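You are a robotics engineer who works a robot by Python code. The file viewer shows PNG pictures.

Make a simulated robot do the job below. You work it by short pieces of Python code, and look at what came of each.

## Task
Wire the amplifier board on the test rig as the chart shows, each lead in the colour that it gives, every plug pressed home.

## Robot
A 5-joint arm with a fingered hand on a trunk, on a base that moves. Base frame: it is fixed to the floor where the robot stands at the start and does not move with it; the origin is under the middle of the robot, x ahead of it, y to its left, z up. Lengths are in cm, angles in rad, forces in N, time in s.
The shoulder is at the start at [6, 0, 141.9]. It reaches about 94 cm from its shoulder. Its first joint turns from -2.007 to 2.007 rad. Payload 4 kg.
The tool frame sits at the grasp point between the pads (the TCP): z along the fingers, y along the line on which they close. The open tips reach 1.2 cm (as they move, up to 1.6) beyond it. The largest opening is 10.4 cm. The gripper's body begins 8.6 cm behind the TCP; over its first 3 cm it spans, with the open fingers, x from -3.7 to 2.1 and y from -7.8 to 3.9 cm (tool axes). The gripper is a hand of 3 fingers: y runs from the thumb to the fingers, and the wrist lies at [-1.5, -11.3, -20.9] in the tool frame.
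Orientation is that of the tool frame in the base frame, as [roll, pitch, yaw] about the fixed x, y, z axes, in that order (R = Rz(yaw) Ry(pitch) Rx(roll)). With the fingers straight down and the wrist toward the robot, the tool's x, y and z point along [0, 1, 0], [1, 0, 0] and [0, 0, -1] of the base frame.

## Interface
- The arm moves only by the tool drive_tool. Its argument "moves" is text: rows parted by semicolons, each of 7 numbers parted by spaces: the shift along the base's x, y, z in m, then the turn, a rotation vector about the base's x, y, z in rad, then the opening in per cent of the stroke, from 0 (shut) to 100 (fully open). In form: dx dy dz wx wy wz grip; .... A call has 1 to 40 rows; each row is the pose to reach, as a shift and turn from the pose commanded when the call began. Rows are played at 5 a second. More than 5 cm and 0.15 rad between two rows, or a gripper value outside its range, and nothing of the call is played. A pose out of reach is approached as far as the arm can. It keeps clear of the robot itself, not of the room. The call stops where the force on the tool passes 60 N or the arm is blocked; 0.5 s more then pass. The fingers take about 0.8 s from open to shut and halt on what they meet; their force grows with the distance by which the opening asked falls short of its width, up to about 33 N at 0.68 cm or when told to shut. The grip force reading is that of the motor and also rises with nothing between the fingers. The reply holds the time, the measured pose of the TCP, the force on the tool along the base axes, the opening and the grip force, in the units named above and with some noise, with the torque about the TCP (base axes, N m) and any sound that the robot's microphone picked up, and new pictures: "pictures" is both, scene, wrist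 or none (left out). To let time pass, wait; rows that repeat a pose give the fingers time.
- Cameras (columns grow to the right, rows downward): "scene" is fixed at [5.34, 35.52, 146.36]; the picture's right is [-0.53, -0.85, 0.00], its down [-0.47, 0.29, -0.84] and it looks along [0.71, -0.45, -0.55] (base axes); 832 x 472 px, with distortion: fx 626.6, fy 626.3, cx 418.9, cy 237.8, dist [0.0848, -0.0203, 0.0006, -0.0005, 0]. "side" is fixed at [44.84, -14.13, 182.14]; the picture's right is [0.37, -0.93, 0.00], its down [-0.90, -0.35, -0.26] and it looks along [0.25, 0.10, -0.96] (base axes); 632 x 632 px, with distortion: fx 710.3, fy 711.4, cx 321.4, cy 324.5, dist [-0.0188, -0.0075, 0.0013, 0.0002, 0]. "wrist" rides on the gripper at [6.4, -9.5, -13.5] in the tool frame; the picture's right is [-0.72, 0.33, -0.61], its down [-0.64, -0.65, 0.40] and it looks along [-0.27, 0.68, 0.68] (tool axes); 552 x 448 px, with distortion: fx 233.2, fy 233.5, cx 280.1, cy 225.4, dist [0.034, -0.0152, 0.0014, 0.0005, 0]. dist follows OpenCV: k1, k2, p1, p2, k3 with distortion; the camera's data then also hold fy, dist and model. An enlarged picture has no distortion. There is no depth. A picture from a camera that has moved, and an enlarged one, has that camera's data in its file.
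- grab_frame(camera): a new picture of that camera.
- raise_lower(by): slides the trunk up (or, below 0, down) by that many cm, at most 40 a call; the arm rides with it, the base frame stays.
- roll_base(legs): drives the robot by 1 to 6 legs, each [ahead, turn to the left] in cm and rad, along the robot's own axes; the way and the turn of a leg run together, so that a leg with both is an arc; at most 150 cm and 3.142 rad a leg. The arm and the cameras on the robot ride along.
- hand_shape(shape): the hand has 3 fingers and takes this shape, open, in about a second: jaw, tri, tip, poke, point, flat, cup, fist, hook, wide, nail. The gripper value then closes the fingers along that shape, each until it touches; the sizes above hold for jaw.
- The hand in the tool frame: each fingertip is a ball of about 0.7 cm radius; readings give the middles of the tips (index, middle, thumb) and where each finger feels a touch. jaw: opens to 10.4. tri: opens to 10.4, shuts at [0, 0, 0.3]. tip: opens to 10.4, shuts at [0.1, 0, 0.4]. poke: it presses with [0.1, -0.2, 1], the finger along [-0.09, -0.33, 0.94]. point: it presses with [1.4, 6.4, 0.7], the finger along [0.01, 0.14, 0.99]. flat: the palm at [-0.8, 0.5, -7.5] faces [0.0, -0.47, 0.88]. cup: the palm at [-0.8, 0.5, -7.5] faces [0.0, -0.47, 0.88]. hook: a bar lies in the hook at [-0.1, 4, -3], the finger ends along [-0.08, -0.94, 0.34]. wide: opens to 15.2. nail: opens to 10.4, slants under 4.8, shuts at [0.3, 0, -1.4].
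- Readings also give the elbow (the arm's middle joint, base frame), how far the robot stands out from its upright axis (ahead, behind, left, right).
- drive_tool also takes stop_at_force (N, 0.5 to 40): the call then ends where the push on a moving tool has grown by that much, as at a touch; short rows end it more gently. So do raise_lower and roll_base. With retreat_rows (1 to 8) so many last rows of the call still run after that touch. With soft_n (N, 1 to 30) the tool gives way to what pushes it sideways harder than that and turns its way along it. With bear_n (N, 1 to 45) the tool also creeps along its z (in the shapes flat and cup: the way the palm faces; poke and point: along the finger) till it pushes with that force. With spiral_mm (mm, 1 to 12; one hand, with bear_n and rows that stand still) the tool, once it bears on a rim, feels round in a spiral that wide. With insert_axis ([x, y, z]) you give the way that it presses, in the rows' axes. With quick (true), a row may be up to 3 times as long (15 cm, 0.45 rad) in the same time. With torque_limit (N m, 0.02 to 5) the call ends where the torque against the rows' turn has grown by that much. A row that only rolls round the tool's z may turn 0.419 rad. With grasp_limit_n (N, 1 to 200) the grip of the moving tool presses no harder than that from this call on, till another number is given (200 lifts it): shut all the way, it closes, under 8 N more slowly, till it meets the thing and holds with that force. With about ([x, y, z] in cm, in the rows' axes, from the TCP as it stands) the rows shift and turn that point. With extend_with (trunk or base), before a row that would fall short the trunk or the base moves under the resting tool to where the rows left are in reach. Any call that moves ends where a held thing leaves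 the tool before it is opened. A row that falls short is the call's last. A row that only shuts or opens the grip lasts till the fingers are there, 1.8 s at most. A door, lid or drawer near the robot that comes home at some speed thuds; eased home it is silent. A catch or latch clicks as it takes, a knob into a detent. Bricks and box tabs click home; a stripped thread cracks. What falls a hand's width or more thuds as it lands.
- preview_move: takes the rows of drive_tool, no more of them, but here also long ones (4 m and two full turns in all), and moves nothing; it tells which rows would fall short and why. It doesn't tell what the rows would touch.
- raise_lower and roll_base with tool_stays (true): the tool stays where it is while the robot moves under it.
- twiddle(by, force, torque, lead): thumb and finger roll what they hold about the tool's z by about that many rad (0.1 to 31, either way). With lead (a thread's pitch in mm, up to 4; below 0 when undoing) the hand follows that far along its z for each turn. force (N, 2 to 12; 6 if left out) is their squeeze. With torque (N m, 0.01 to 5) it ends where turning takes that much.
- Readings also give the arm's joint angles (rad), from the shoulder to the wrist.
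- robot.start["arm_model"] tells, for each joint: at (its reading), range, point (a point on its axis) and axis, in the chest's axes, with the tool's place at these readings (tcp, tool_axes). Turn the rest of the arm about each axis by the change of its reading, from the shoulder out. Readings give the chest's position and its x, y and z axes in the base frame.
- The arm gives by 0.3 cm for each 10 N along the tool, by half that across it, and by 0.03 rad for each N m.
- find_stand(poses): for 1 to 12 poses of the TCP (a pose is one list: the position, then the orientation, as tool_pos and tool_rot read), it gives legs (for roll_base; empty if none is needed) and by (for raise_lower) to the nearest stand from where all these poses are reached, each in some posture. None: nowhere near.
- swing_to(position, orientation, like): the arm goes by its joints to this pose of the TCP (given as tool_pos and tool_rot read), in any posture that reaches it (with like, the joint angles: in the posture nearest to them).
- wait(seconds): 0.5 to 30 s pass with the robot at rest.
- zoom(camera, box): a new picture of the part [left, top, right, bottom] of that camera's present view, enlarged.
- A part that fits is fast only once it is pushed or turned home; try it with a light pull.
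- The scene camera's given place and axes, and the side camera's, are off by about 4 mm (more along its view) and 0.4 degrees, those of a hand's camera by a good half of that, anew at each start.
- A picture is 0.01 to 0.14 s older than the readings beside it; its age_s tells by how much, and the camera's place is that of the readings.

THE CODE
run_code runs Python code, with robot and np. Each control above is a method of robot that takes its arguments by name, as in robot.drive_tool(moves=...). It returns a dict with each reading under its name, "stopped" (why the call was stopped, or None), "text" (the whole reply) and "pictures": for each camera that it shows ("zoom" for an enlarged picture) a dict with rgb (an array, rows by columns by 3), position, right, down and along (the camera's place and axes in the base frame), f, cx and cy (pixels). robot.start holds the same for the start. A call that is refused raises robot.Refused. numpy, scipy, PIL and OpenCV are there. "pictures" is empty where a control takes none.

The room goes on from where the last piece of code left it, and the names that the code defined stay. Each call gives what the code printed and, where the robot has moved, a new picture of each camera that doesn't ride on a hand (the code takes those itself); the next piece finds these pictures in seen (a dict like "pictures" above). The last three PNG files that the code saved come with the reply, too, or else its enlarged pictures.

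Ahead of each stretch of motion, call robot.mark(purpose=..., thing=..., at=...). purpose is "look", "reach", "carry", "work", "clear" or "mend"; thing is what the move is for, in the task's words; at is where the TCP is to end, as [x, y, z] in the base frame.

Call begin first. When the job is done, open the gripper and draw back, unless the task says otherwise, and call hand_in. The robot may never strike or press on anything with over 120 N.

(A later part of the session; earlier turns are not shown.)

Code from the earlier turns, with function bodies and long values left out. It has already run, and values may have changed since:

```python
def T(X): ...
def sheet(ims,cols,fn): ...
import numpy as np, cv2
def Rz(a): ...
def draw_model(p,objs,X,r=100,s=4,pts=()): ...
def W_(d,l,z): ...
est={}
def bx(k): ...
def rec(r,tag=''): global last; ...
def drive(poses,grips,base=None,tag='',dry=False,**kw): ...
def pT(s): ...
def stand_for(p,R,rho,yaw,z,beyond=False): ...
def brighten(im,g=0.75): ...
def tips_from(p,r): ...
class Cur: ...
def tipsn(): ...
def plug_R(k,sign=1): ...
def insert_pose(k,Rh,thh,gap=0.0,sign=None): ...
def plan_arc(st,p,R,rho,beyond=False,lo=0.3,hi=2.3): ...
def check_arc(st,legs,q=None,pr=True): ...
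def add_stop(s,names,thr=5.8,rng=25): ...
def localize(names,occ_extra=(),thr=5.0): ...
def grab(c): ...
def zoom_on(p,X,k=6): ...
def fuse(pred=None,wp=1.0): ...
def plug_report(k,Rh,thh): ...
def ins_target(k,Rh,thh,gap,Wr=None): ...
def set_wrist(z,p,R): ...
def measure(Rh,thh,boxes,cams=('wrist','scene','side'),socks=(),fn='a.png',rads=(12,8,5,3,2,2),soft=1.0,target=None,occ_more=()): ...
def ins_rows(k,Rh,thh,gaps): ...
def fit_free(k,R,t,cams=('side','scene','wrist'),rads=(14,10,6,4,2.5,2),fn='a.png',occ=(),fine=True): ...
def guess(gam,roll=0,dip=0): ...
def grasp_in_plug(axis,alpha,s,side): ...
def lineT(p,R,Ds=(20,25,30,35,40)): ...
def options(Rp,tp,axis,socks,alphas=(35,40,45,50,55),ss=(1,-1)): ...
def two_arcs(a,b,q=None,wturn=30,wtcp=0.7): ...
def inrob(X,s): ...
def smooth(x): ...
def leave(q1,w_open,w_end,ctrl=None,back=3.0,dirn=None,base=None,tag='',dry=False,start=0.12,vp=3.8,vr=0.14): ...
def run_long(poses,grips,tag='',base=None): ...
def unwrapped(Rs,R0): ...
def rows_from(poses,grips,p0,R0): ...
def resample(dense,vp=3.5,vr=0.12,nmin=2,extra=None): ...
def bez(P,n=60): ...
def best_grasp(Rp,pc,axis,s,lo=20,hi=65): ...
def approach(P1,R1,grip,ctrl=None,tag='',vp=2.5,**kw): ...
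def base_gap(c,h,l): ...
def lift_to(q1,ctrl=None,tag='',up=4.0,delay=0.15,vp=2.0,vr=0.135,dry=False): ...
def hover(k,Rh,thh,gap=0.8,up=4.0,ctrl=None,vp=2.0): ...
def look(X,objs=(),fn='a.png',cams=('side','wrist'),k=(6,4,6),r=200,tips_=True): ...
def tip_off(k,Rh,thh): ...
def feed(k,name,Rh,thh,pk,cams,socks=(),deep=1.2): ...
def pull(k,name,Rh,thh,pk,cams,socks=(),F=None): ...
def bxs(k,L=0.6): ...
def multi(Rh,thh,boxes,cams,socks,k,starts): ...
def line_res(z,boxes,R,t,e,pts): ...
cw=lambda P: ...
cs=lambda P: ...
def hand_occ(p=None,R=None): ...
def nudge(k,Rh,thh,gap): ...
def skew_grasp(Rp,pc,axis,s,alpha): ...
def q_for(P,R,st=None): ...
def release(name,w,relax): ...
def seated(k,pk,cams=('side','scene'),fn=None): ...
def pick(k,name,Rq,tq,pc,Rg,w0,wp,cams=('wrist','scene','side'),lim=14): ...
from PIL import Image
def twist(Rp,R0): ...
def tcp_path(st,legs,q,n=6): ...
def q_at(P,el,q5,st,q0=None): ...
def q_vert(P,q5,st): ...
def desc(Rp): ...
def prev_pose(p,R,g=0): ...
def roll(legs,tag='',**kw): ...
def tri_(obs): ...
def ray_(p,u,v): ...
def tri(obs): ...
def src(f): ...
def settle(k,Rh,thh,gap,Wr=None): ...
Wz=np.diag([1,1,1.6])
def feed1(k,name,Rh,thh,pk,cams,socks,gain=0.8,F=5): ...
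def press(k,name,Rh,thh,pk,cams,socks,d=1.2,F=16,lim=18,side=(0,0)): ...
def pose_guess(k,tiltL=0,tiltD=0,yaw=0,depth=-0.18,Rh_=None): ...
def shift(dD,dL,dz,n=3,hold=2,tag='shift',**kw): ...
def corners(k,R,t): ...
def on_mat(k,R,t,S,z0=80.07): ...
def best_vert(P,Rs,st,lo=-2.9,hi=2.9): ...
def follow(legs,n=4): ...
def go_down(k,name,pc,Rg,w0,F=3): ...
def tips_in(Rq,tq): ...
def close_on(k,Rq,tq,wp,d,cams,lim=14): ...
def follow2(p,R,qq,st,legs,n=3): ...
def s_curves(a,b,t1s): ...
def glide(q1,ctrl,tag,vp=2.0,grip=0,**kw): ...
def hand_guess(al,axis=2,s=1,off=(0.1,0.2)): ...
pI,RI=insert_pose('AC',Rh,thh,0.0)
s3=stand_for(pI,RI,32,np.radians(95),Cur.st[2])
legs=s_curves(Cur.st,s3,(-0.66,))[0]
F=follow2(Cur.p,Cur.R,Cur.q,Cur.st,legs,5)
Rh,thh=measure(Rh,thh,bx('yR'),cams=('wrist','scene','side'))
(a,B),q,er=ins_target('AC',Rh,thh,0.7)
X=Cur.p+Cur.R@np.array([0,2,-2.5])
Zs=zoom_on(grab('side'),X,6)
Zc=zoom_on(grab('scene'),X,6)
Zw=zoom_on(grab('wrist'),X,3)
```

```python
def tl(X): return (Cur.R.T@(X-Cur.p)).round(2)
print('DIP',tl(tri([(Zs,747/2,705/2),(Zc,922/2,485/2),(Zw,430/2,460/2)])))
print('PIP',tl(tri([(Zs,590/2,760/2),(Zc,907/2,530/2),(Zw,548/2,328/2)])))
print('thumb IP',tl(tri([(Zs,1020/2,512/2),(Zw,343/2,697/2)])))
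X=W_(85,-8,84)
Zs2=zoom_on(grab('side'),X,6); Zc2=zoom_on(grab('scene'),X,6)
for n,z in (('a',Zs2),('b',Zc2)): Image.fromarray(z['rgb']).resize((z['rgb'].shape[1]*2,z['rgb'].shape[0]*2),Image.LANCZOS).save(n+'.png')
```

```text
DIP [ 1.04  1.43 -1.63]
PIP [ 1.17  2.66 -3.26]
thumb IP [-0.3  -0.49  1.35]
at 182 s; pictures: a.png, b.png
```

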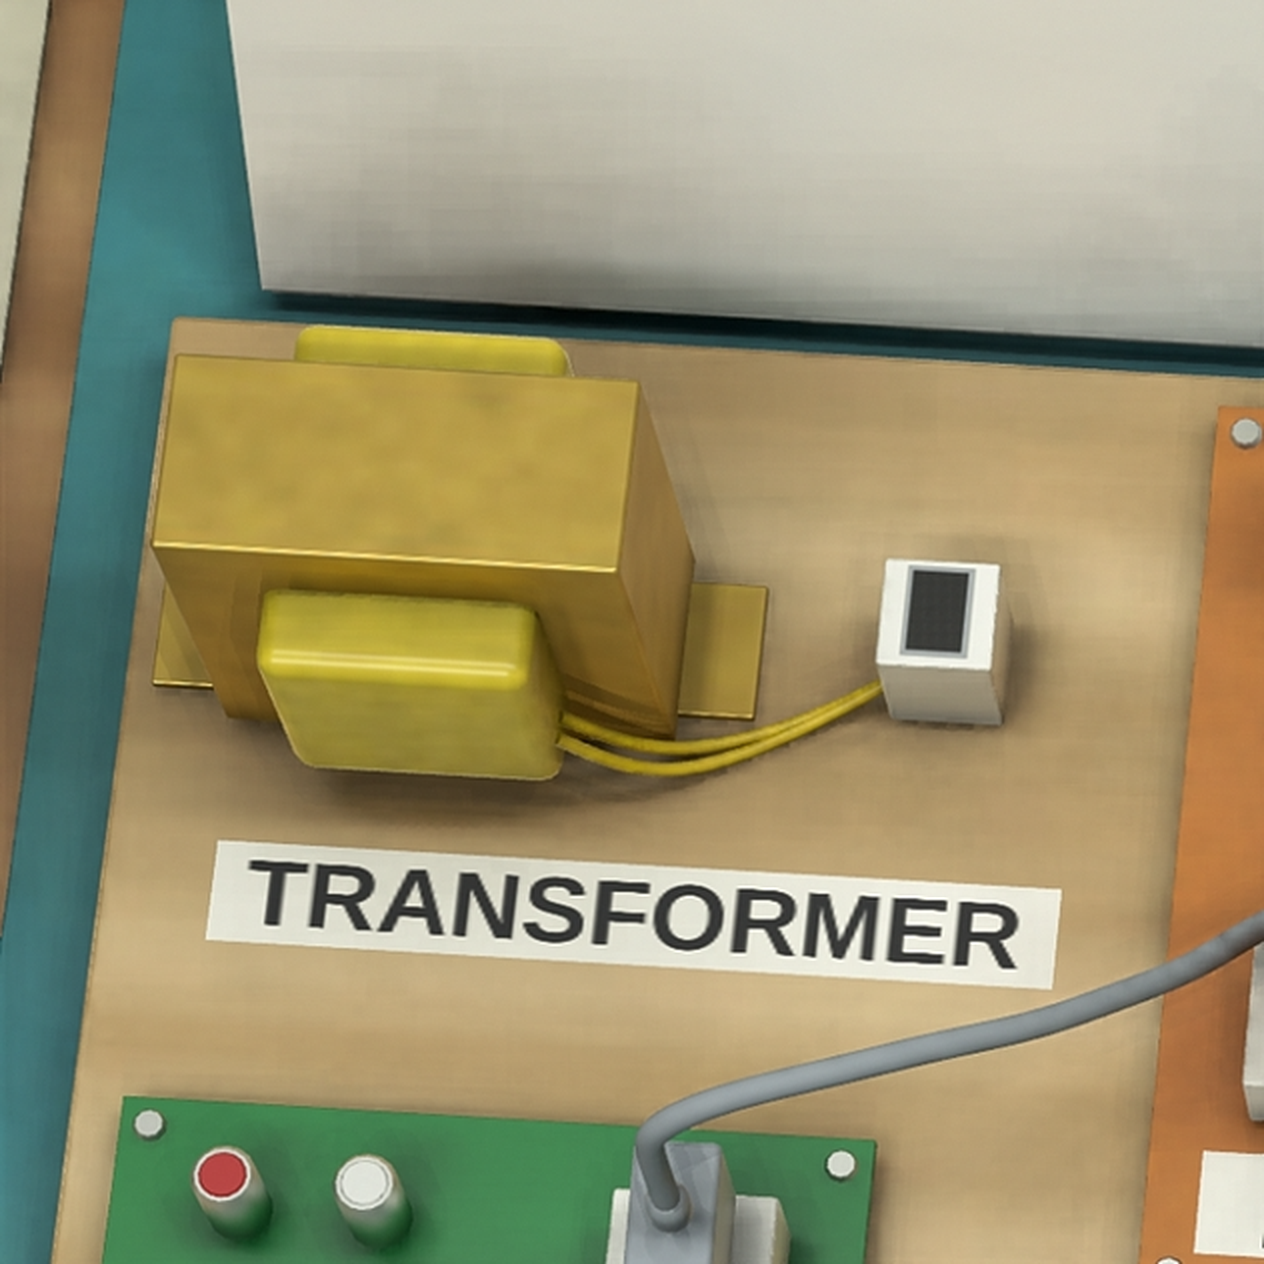

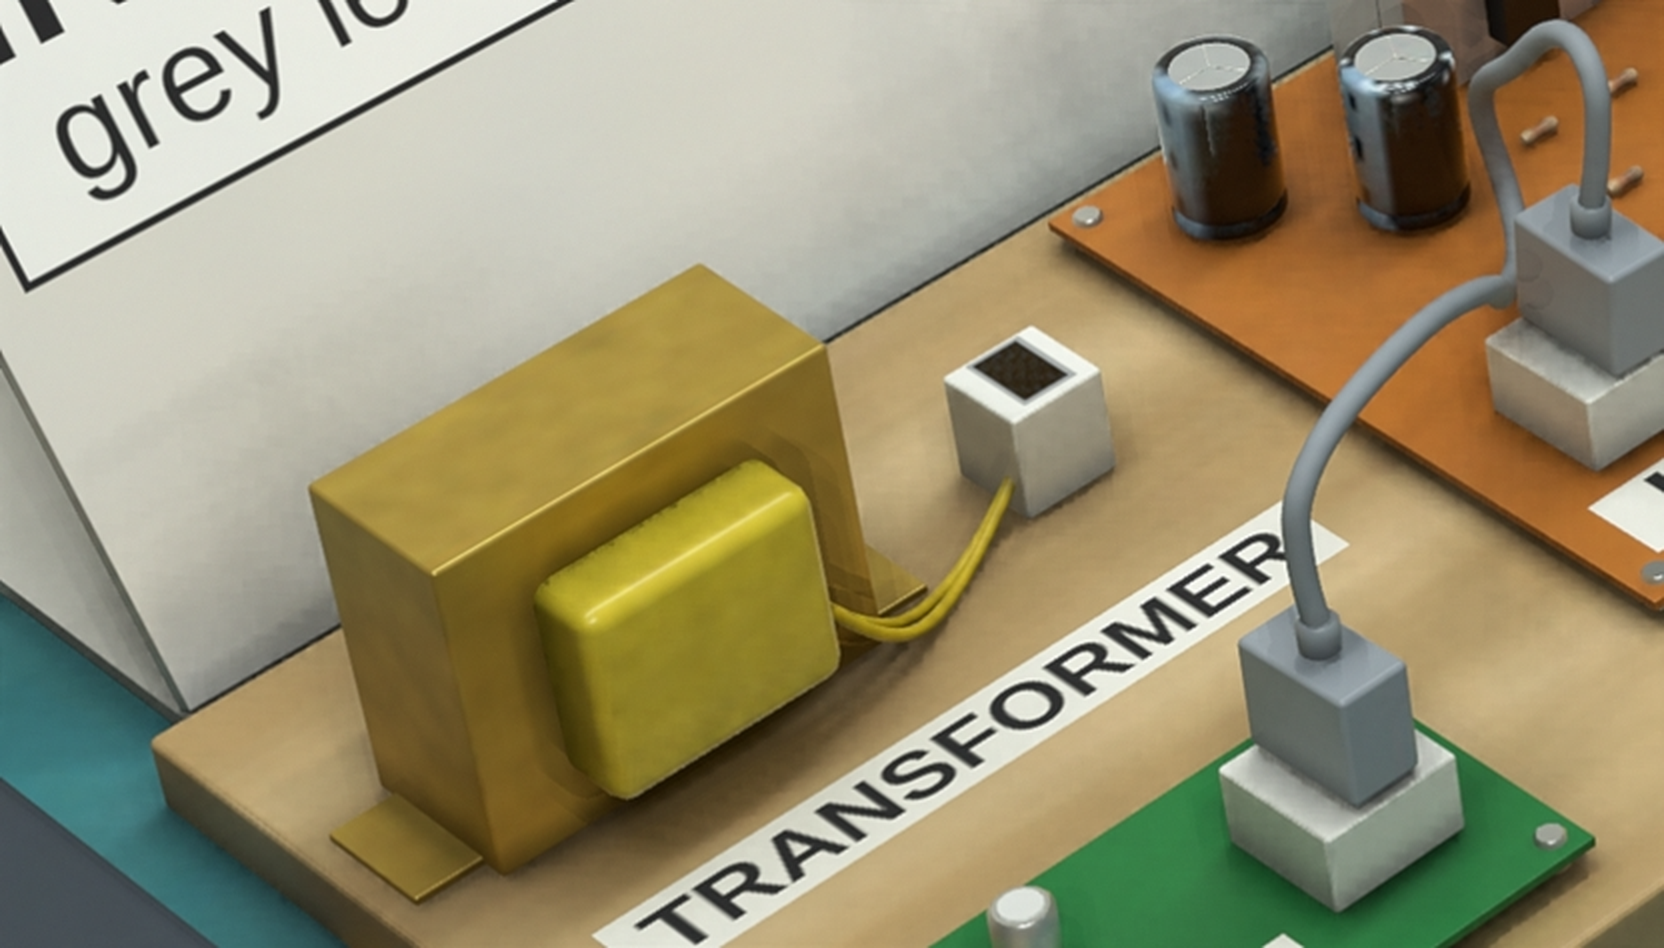

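```python
print('transformer',[T(tri([(Zs2,a[0]/2,a[1]/2),(Zc2,b[0]/2,b[1]/2)])).round(1) for a,b in (((617,570),(825,346)),((638,382),(700,265)),((153,545),(436,573)))])
(a,B),q,er=ins_target('AC',Rh,thh,0.7)
robot.mark(purpose='carry',thing='yellow lead to AC',at=a.round(1).tolist())
hover('AC',Rh,thh,gap=0.7,up=3.0,ctrl=[W_(67,-24,97),W_(74,-20.5,93.5)],vp=1.8)
Rh,thh=measure(Rh,thh,bx('yR'),cams=('wrist','scene','side'),socks=('AC',),target='AC')
Image.fromarray(brighten(grab('wrist')['rgb'])).resize((1104,896)).save('b.png')
z=zoom_on(grab('scene'),W_(77,-24,85),3); Image.fromarray(z['rgb']).resize((1248,708)).save('c.png')
```

```text
transformer [array([84.4, -7.8, 87. ]), array([87. , -7.8, 87. ]), array([84.4, -2.1, 87. ])]
   left over deg [0.3 0.3 0.7] q [-1.65  1.43  1.91 -1.35 -1.11]
t 186.2 stopped None TCP(D,L,z) [ 80.55 -21.05  85.44] F [-0.1  0.3  0.1] tq [0.0, -0.02, 0.0] w 0.86 gf 14.1 q [-1.648  1.426  1.913 -1.347 -1.11 ] stand [ 38.42 -50.41 132.04] -50.05
    fingertips: [[0.12, 0.95, 0.32], [-0.77, -0.11, -5.96], [0.15, -1.12, 0.26]]
    touch: [[0.14, 0.57, 0.38], -, [0.11, -0.5, 0.27]]
    joints allow a turn about the tool's z of: [0.0, 0.0]
    off aim [ 0.05 -0.02  0.05] [ 0.   -0.09 -0.  ]
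   fit n [('wrist', 65), ('side', 83)] ['AC'] px 0.33 tool moved [-0.02  0.03  0.01] in hand [-0.11 -0.02  0.46] turned [-1.1  1.  -0.4] pinch in plug [ 0.1   0.28 -0.01]
   tip minus socket (D,L,z) [0.03 0.04 0.73] turn off (about D,L,z) deg [0.6 1.1 1.9]
at 186 s; pictures: scene, side, a.png, b.png, c.png
```

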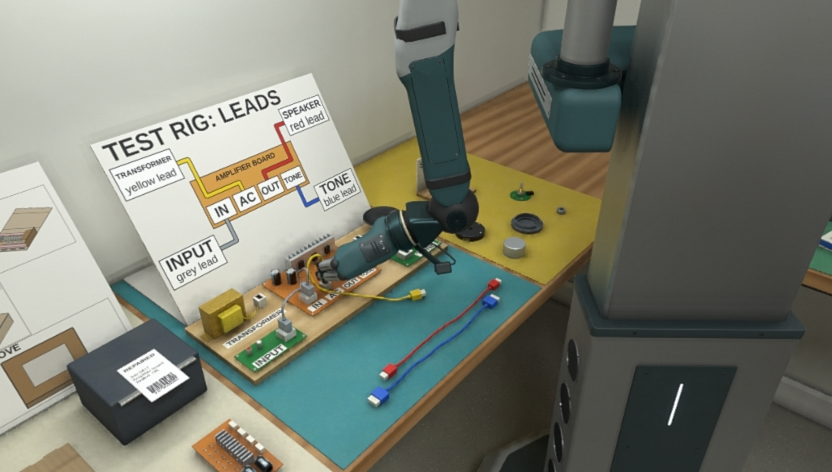

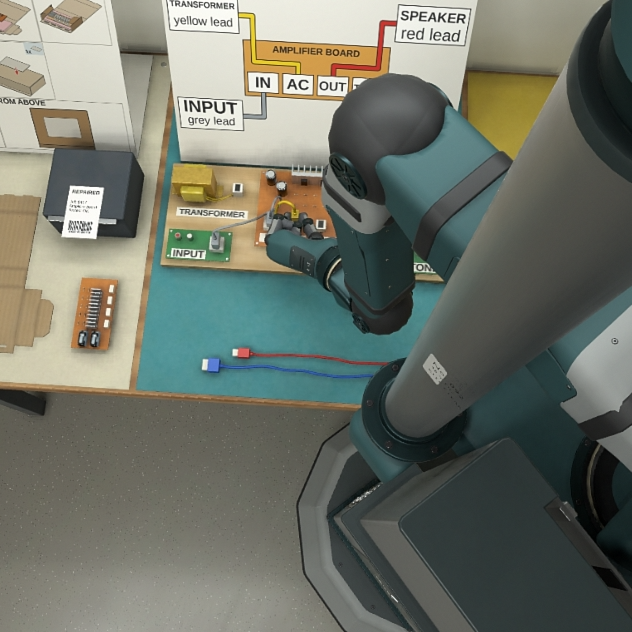

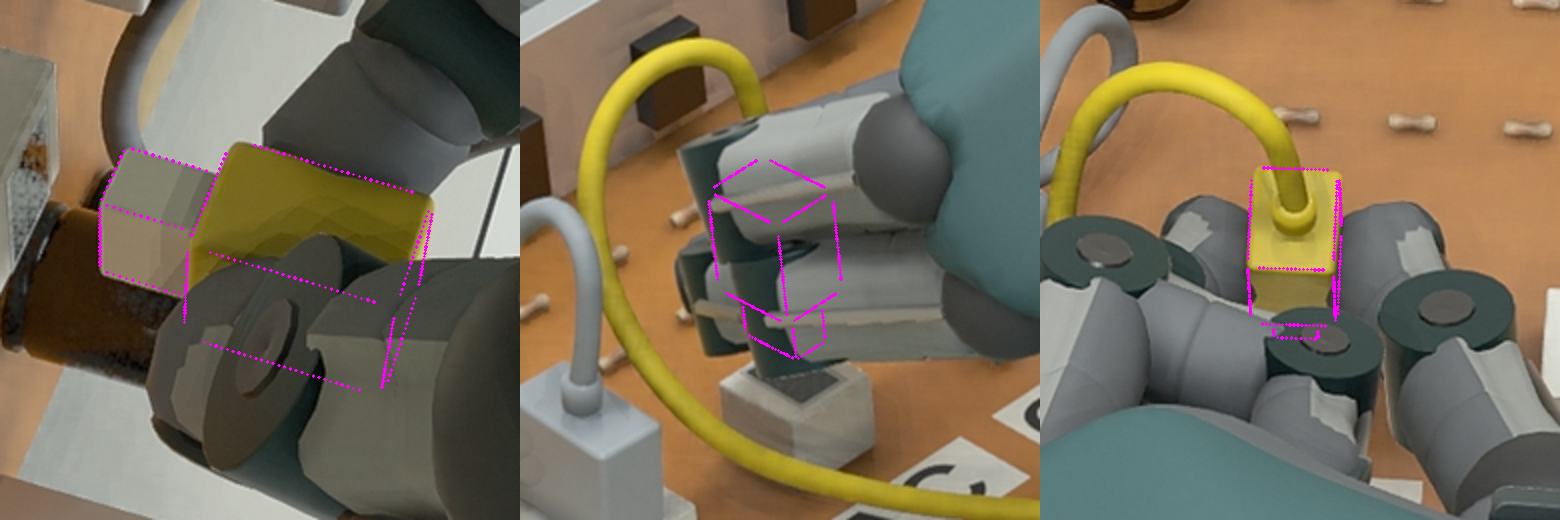

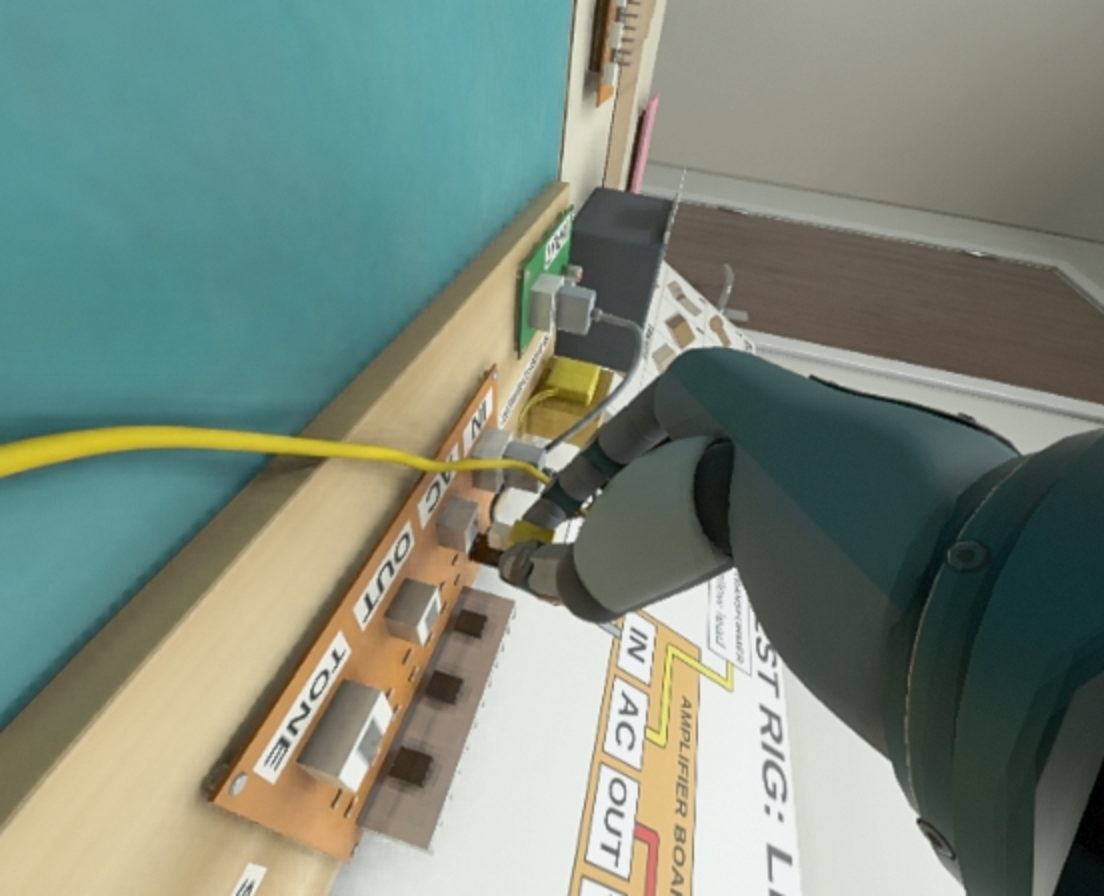

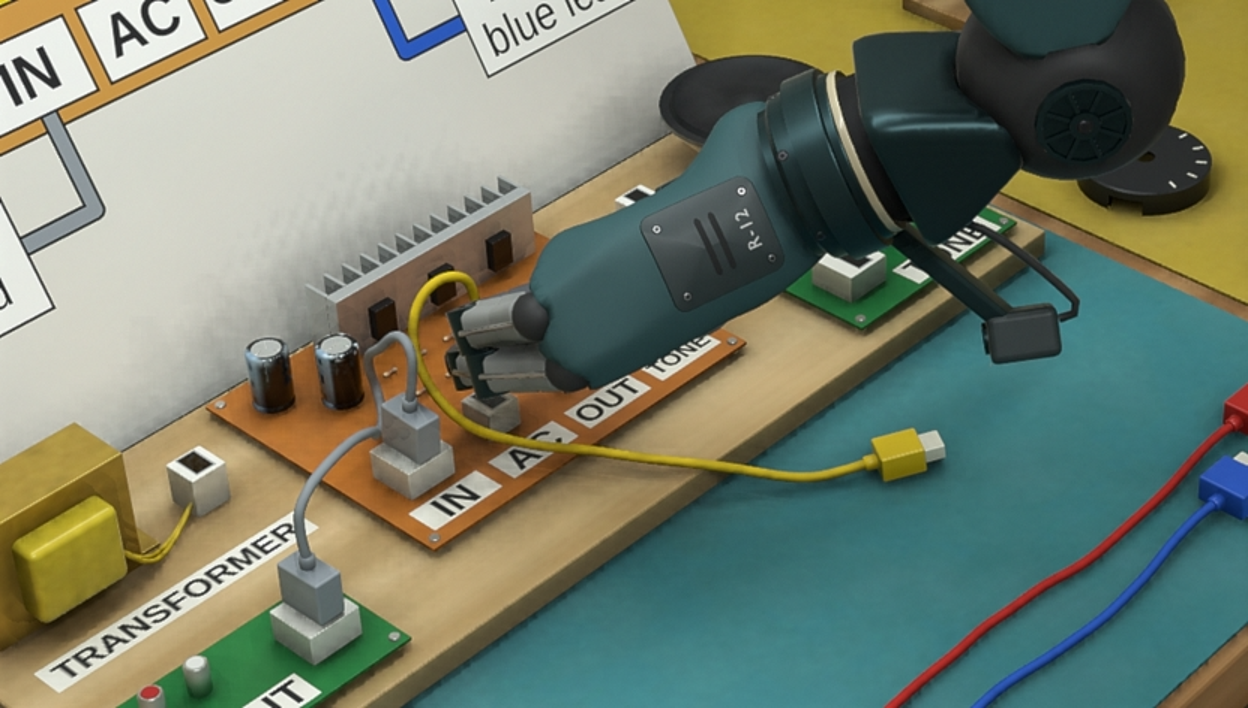

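```python
def ov(k,pk,Rh,thh,cams=('wrist','side','scene'),fn='b.png',r=110):
    ims=[]; Rp=Cur.R@Rh; tp=Cur.p+Cur.R@thh; c=est[k][:3]+[0,0,0.4]
    for cam in cams:
        z=zoom_on(grab(cam),c,6)
        if z is None: continue
        if cam=='wrist': set_wrist(z,Cur.p,Cur.R)
        z['rgb']=brighten(z['rgb'])
        ims.append(draw_model(z,[(bx(pk),Rp,tp),(bx(k),Rz(est[k][3]),est[k][:3])],c,r,3))
    sheet(ims,len(ims),fn)
(a,B),q,er=ins_target('AC',Rh,thh,0.2,Wz)
robot.mark(purpose='carry',thing='yellow lead to AC',at=a.round(1).tolist())
settle('AC',Rh,thh,0.2,Wz)
Rh,thh=measure(Rh,thh,bx('yR'),cams=('wrist','side'),socks=('AC','OUT'),target='AC')
ov('AC','yR',Rh,thh)
```

```text
left over deg [1.4 1.4 1.5]
t 187.0 stopped None TCP(D,L,z) [ 80.55 -21.02  84.89] F [-1.4 -0.4  0.3] tq [-0.01, 0.02, 0.01] w 0.86 gf 14.1 q [-1.646  1.443  1.897 -1.353 -1.091] stand [ 38.43 -50.43 132.01] -49.96
    fingertips: [[0.12, 0.95, 0.32], [-0.77, -0.11, -5.96], [0.15, -1.12, 0.26]]
    touch: [[0.09, 0.54, 0.25], -, [0.05, -0.43, 0.28]]
    joints allow a turn about the tool's z of: [0.0, 0.0]
    off aim [ 0.09 -0.04 -0.04] [-0.03  0.17 -0.11]
   fit n [('wrist', 63), ('side', 61)] ['AC', 'OUT'] px 0.28 tool moved [-0.1   0.01 -0.05] in hand [-0.13 -0.03  0.46] turned [ 0.1 -3.1  2.8] pinch in plug [ 0.12  0.29 -0.01]
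   tip minus socket (D,L,z) [0.08 0.02 0.14] turn off (about D,L,z) deg [ 3.6 -1.3 -0.6]
at 187 s; pictures: scene, side, a.png, b.png
```

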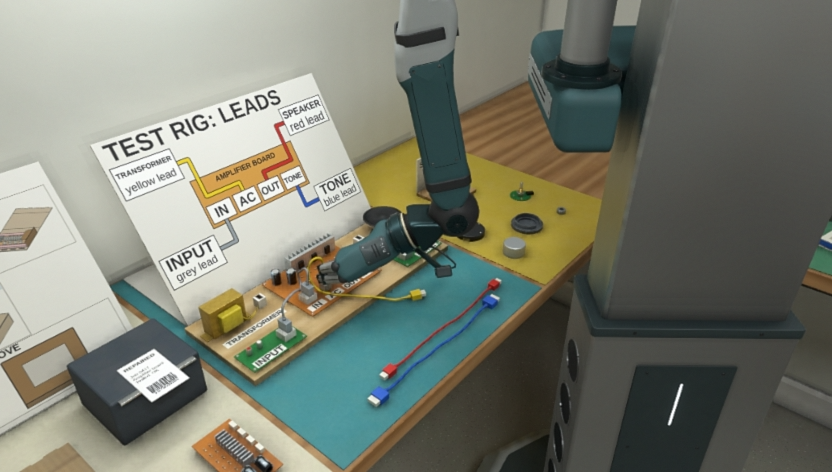

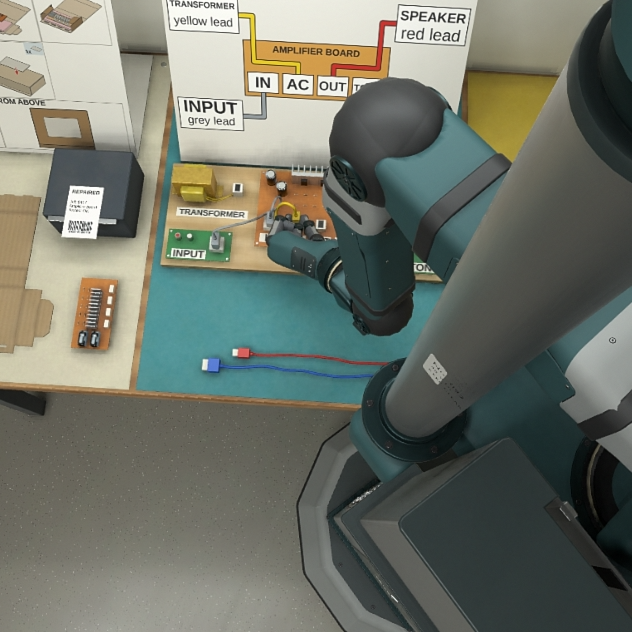

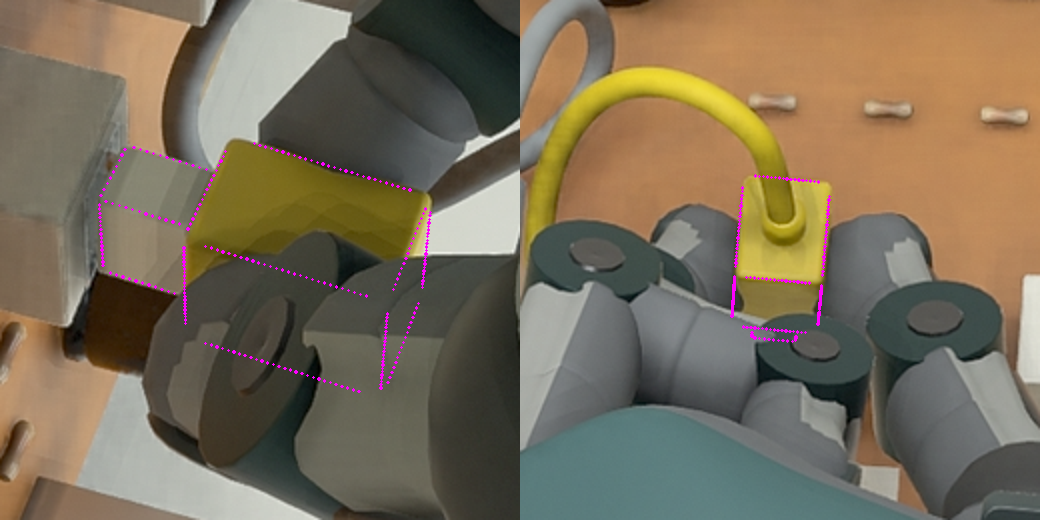

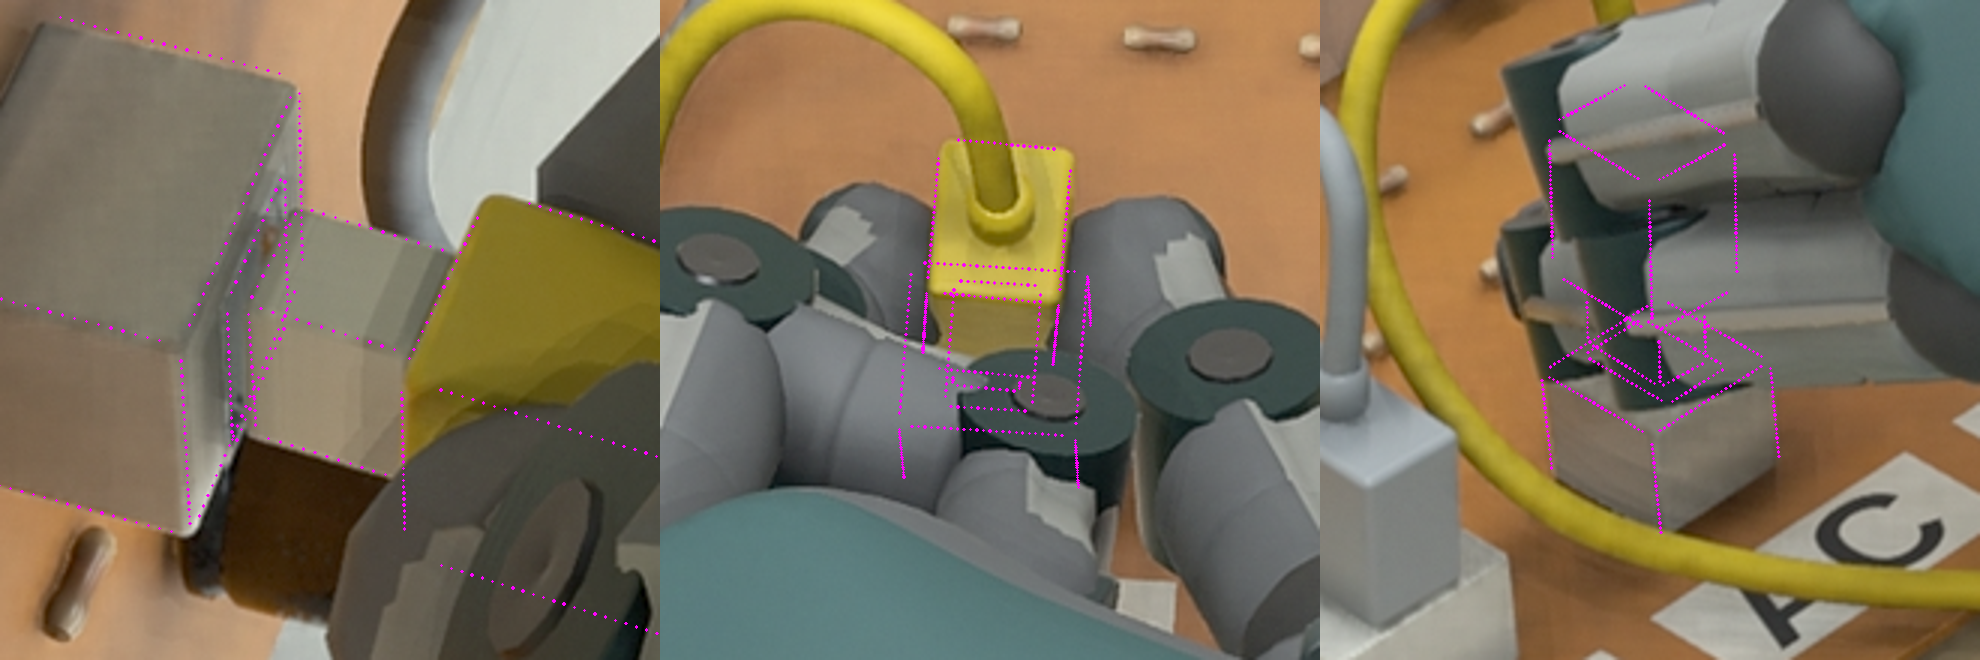

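```python
Rh,thh=feed1('AC','yellow plug into AC',Rh,thh,'yR',('wrist','side'),('AC','OUT'),gain=0.8,F=4)
ov('AC','yR',Rh,thh)
```

```text
t 188.5 stopped stopped in row 5: the force on the tool changed by as much as was asked; the commanded pose now lies on the row's line, as far along as the tool got TCP(D,L,z) [ 80.43 -21.01  84.67] F [ 1.2 -0.5 -0.5] tq [0.02, -0.02, 0.0] w 0.87 gf 14.4 q [-1.648  1.449  1.894 -1.353 -1.091] stand [ 38.47 -50.4  132.04] -49.96
    fingertips: [[0.12, 0.95, 0.32], [-0.77, -0.11, -5.96], [0.13, -0.98, 0.22]]
    touch: [[0.05, 0.66, 0.24], -, [0.09, -0.48, 0.34]]
    joints allow a turn about the tool's z of: [0.0, 0.0]
    stopped in row 5: the force on the tool changed by as much as was asked; the commanded pose now lies on the row's line, as far along as the tool got
    off aim [0.06 0.04 0.61] [0.07 0.11 0.12]
   fit n [('wrist', 22), ('side', 79)] ['AC', 'OUT'] px 0.26 tool moved [-0.11 -0.01 -0.01] in hand [-0.14  0.01  0.47] turned [-0.7 -0.2 -0.6] pinch in plug [0.1  0.32 0.02]
   tip minus socket (D,L,z) [-0.03  0.07 -0.02] turn off (about D,L,z) deg [ 3.6 -1.5  0.5]
at 189 s; pictures: scene, side, a.png, b.png
```

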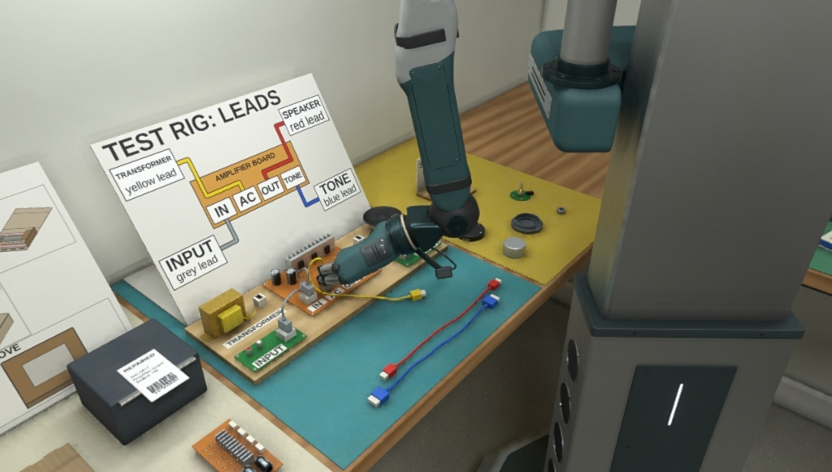

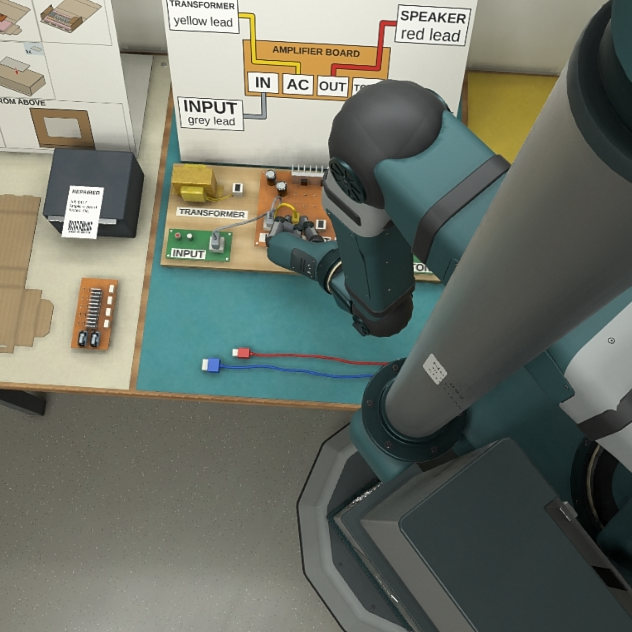

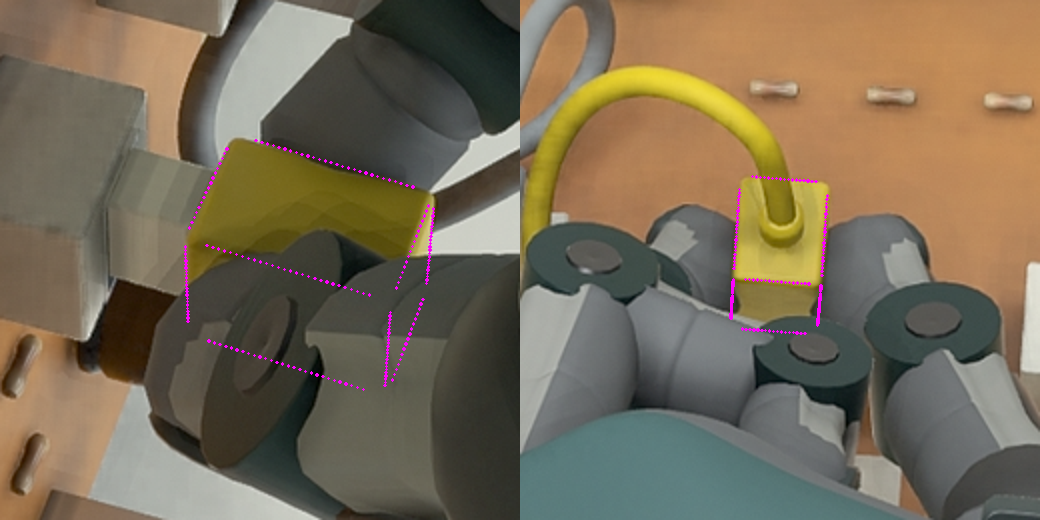

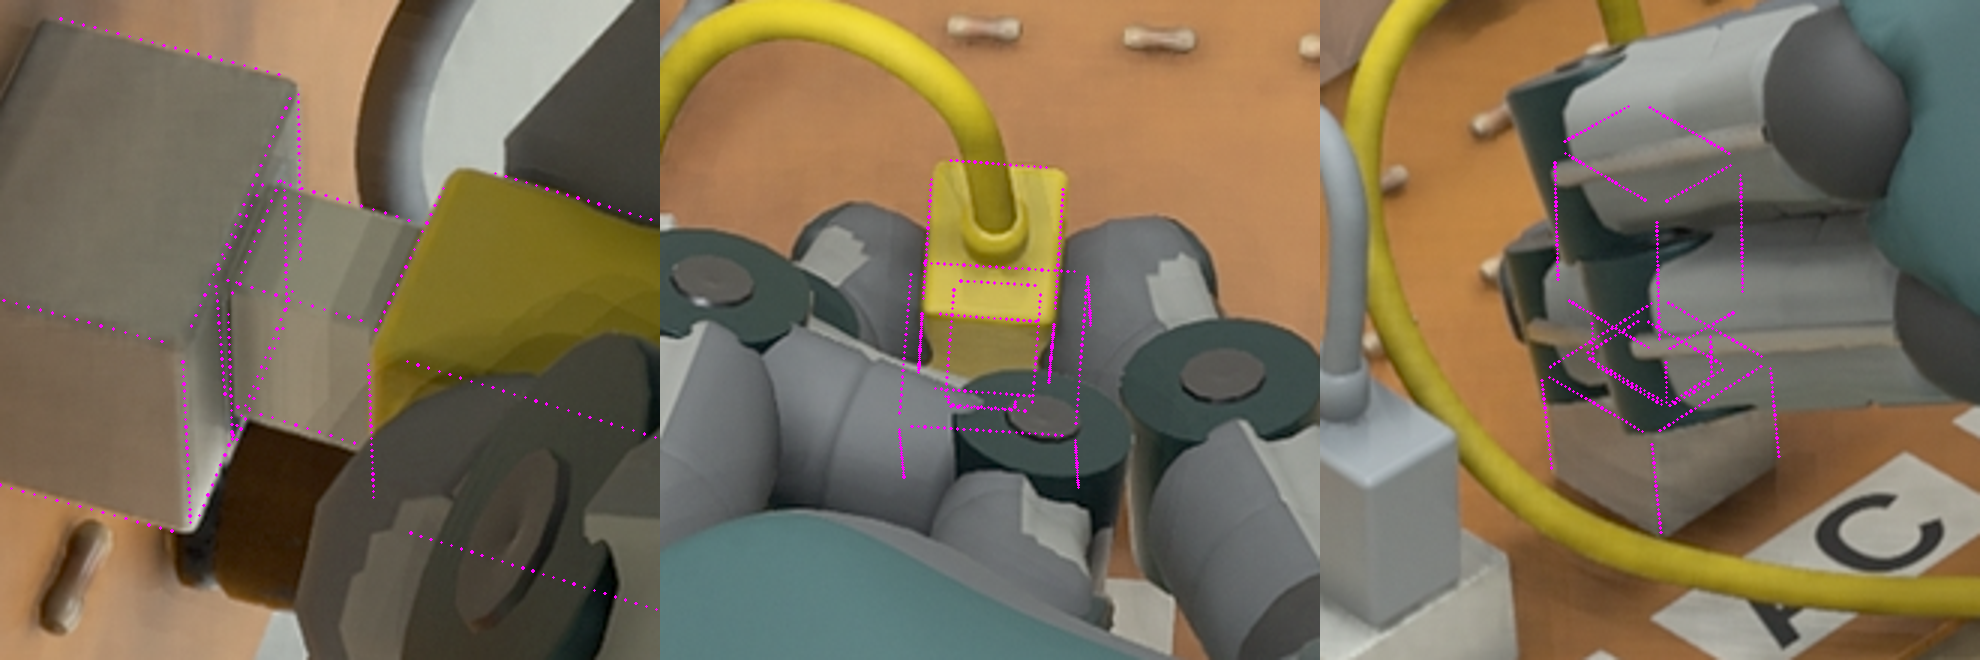

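```python
def feed2(k,name,Rh,thh,pk,cams,socks,dD,dL,F=4,lift=0.04):
    o=tip_off(k,Rh,thh); zs=[max(o[2],0)+lift,max(o[2],0)+lift,-0.05,-0.15,-0.28,-0.42,-0.55]
    b=(Cur.p.copy(),Cur.R.copy()); poses=[(b[0]+W_(dD,dL,g-o[2]),b[1]) for g in zs]
    robot.mark(purpose='work',thing=name,at=poses[-1][0].round(1).tolist())
    r=drive(poses,0,b,'in '+k,stop_at_force=F); fuse()
    return measure(Rh,thh,bx(pk),cams=cams,socks=socks,target=k)
Rh,thh=feed2('AC','yellow plug into AC',Rh,thh,'yR',('wrist','side'),('AC','OUT'),0.03,-0.085)
ov('AC','yR',Rh,thh)
```

```text
t 190.4 stopped stopped in row 7: the force on the tool changed by as much as was asked; the commanded pose now lies on the row's line, as far along as the tool got TCP(D,L,z) [ 80.38 -20.99  84.62] F [ 0.5 -0.8 -0.4] tq [0.03, -0.01, -0.02] w 0.87 gf 14.1 q [-1.648  1.452  1.888 -1.353 -1.091] stand [ 38.32 -50.48 132.04] -49.96
    fingertips: [[0.12, 0.95, 0.32], [-0.77, -0.11, -5.96], [0.13, -0.98, 0.22]]
    touch: [[0.07, 0.65, 0.34], -, [0.17, -0.49, 0.3]]
    joints allow a turn about the tool's z of: [0.0, 0.0]
    stopped in row 7: the force on the tool changed by as much as was asked; the commanded pose now lies on the row's line, as far along as the tool got
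   fit n [('wrist', 50), ('side', 59)] ['AC', 'OUT'] px 0.31 tool moved [-0.04  0.02 -0.04] in hand [-0.16  0.01  0.48] turned [ 0.1 -2.4  0.2] pinch in plug [0.09 0.34 0.02]
   tip minus socket (D,L,z) [ 0.1   0.07 -0.15] turn off (about D,L,z) deg [ 3.7 -3.9  0.2]
at 190 s; pictures: scene, side, a.png, b.png
```

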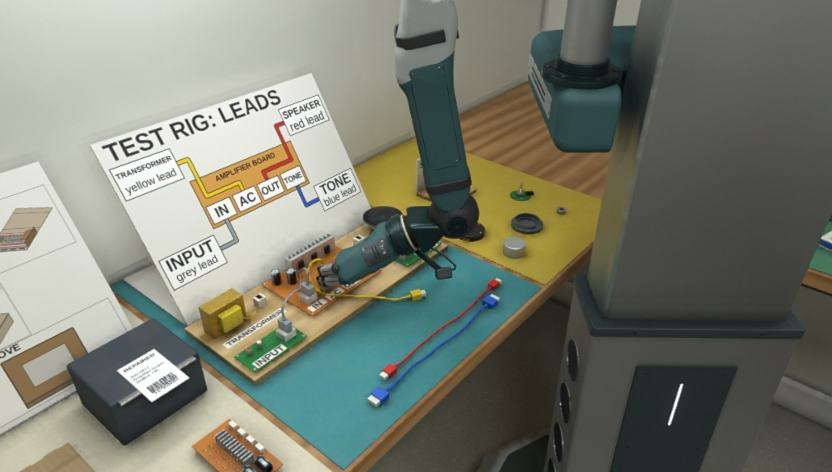

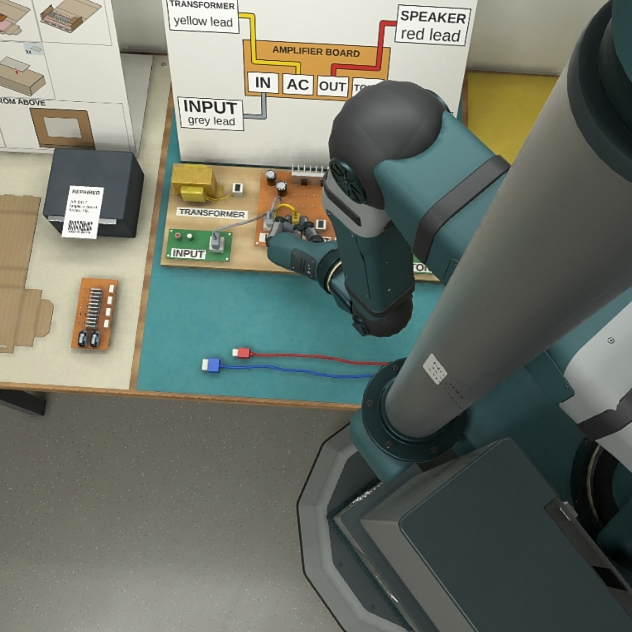

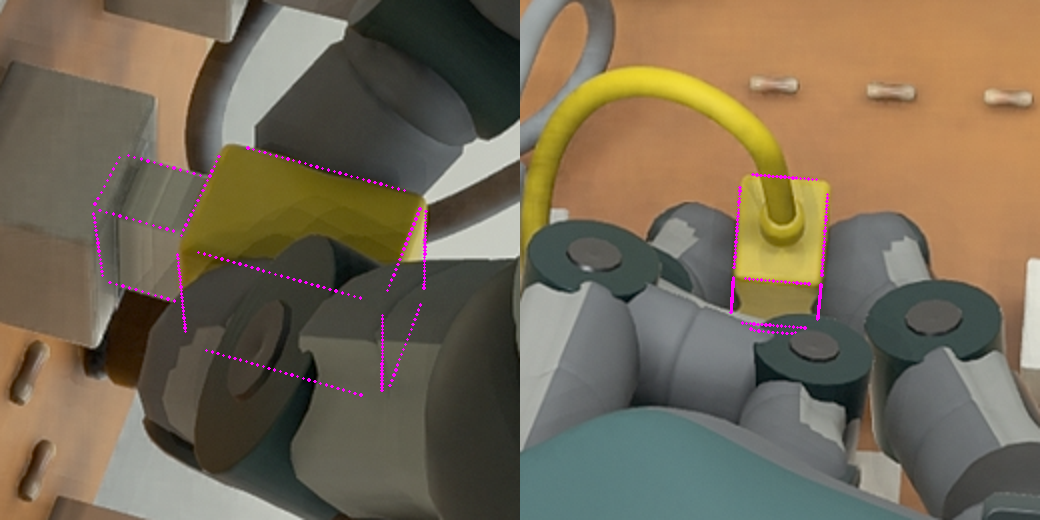

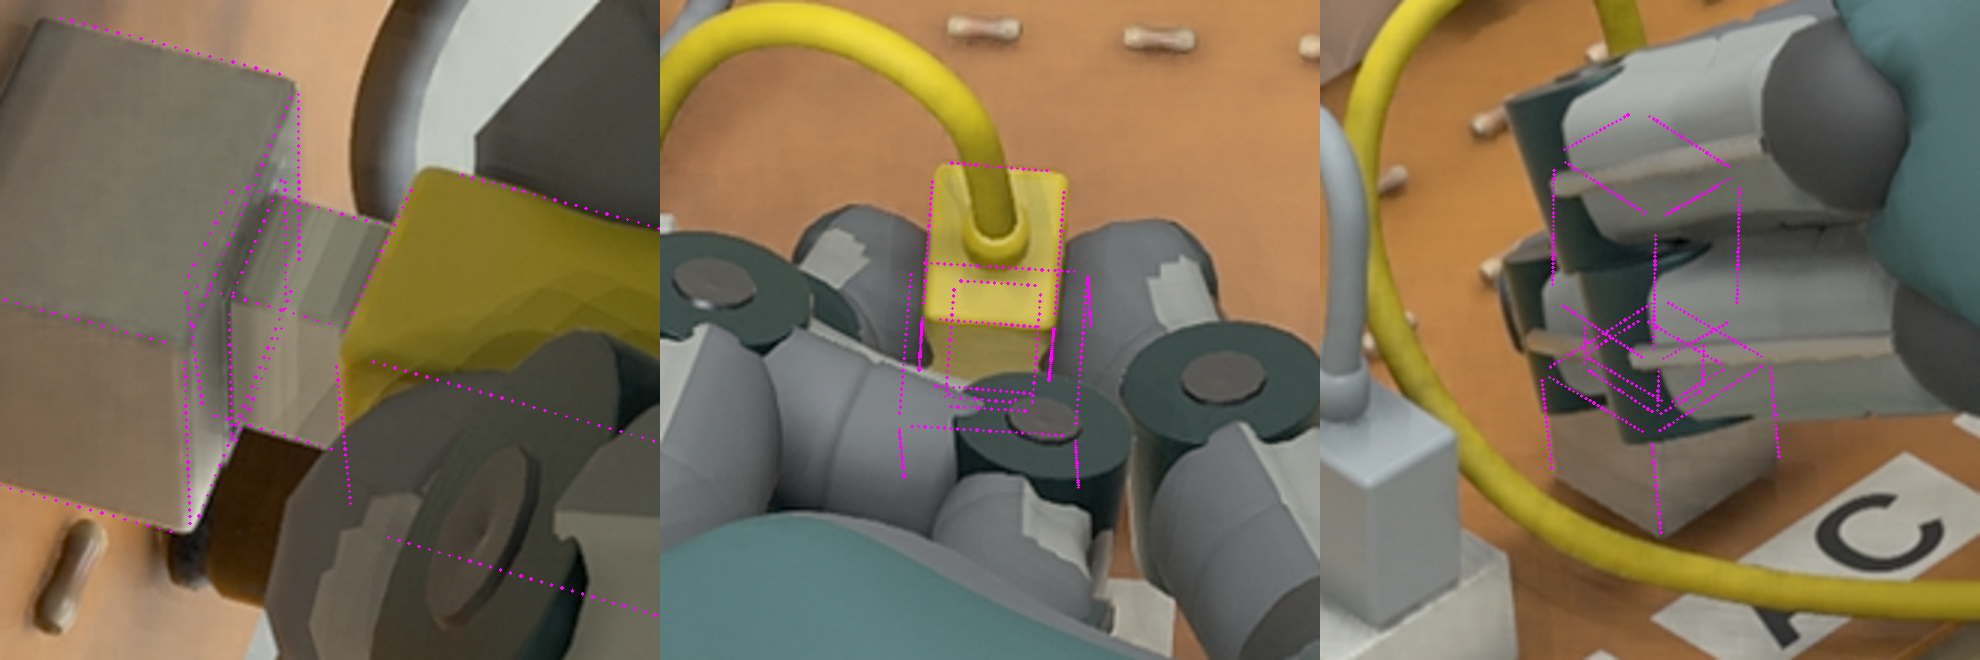

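```python
Rh,thh=press('AC','yellow plug into AC',Rh,thh,'yR',('wrist','side'),('AC','OUT'),d=1.1,F=13,lim=15,side=(0.1,0))
print(last.get('heard'))
ov('AC','yR',Rh,thh)
```

```text
t 192.2 stopped None TCP(D,L,z) [ 80.49 -20.98  83.76] F [-1.8  1.5  9.4] tq [0.06, 0.01, 0.0] w 0.96 gf 15.1 q [-1.644  1.48   1.861 -1.356 -1.093] stand [ 38.32 -50.33 132.09] -49.92
    mean force: [-2.1, 0.84, 8.33]
    fingertips: [[0.08, 1.09, 0.35], [-0.77, -0.11, -5.96], [-0.07, -0.9, 0.23]]
    touch: [[0.03, 0.7, 0.27], -, [-0.08, -0.34, 0.26]]
    joints allow a turn about the tool's z of: [0.0, 0.0]
    heard: snap
   fit n [('wrist', 24), ('side', 66)] ['AC', 'OUT'] px 0.25 tool moved [-0.07  0.04 -0.03] in hand [-0.27  0.14  0.43] turned [ 3.6  2.4 -2.5] pinch in plug [0.14 0.28 0.  ]
   tip minus socket (D,L,z) [ 0.12  0.03 -0.82] turn off (about D,L,z) deg [-0.3 -1.6 -1.2]
snap
at 192 s; pictures: scene, side, a.png, b.png
```

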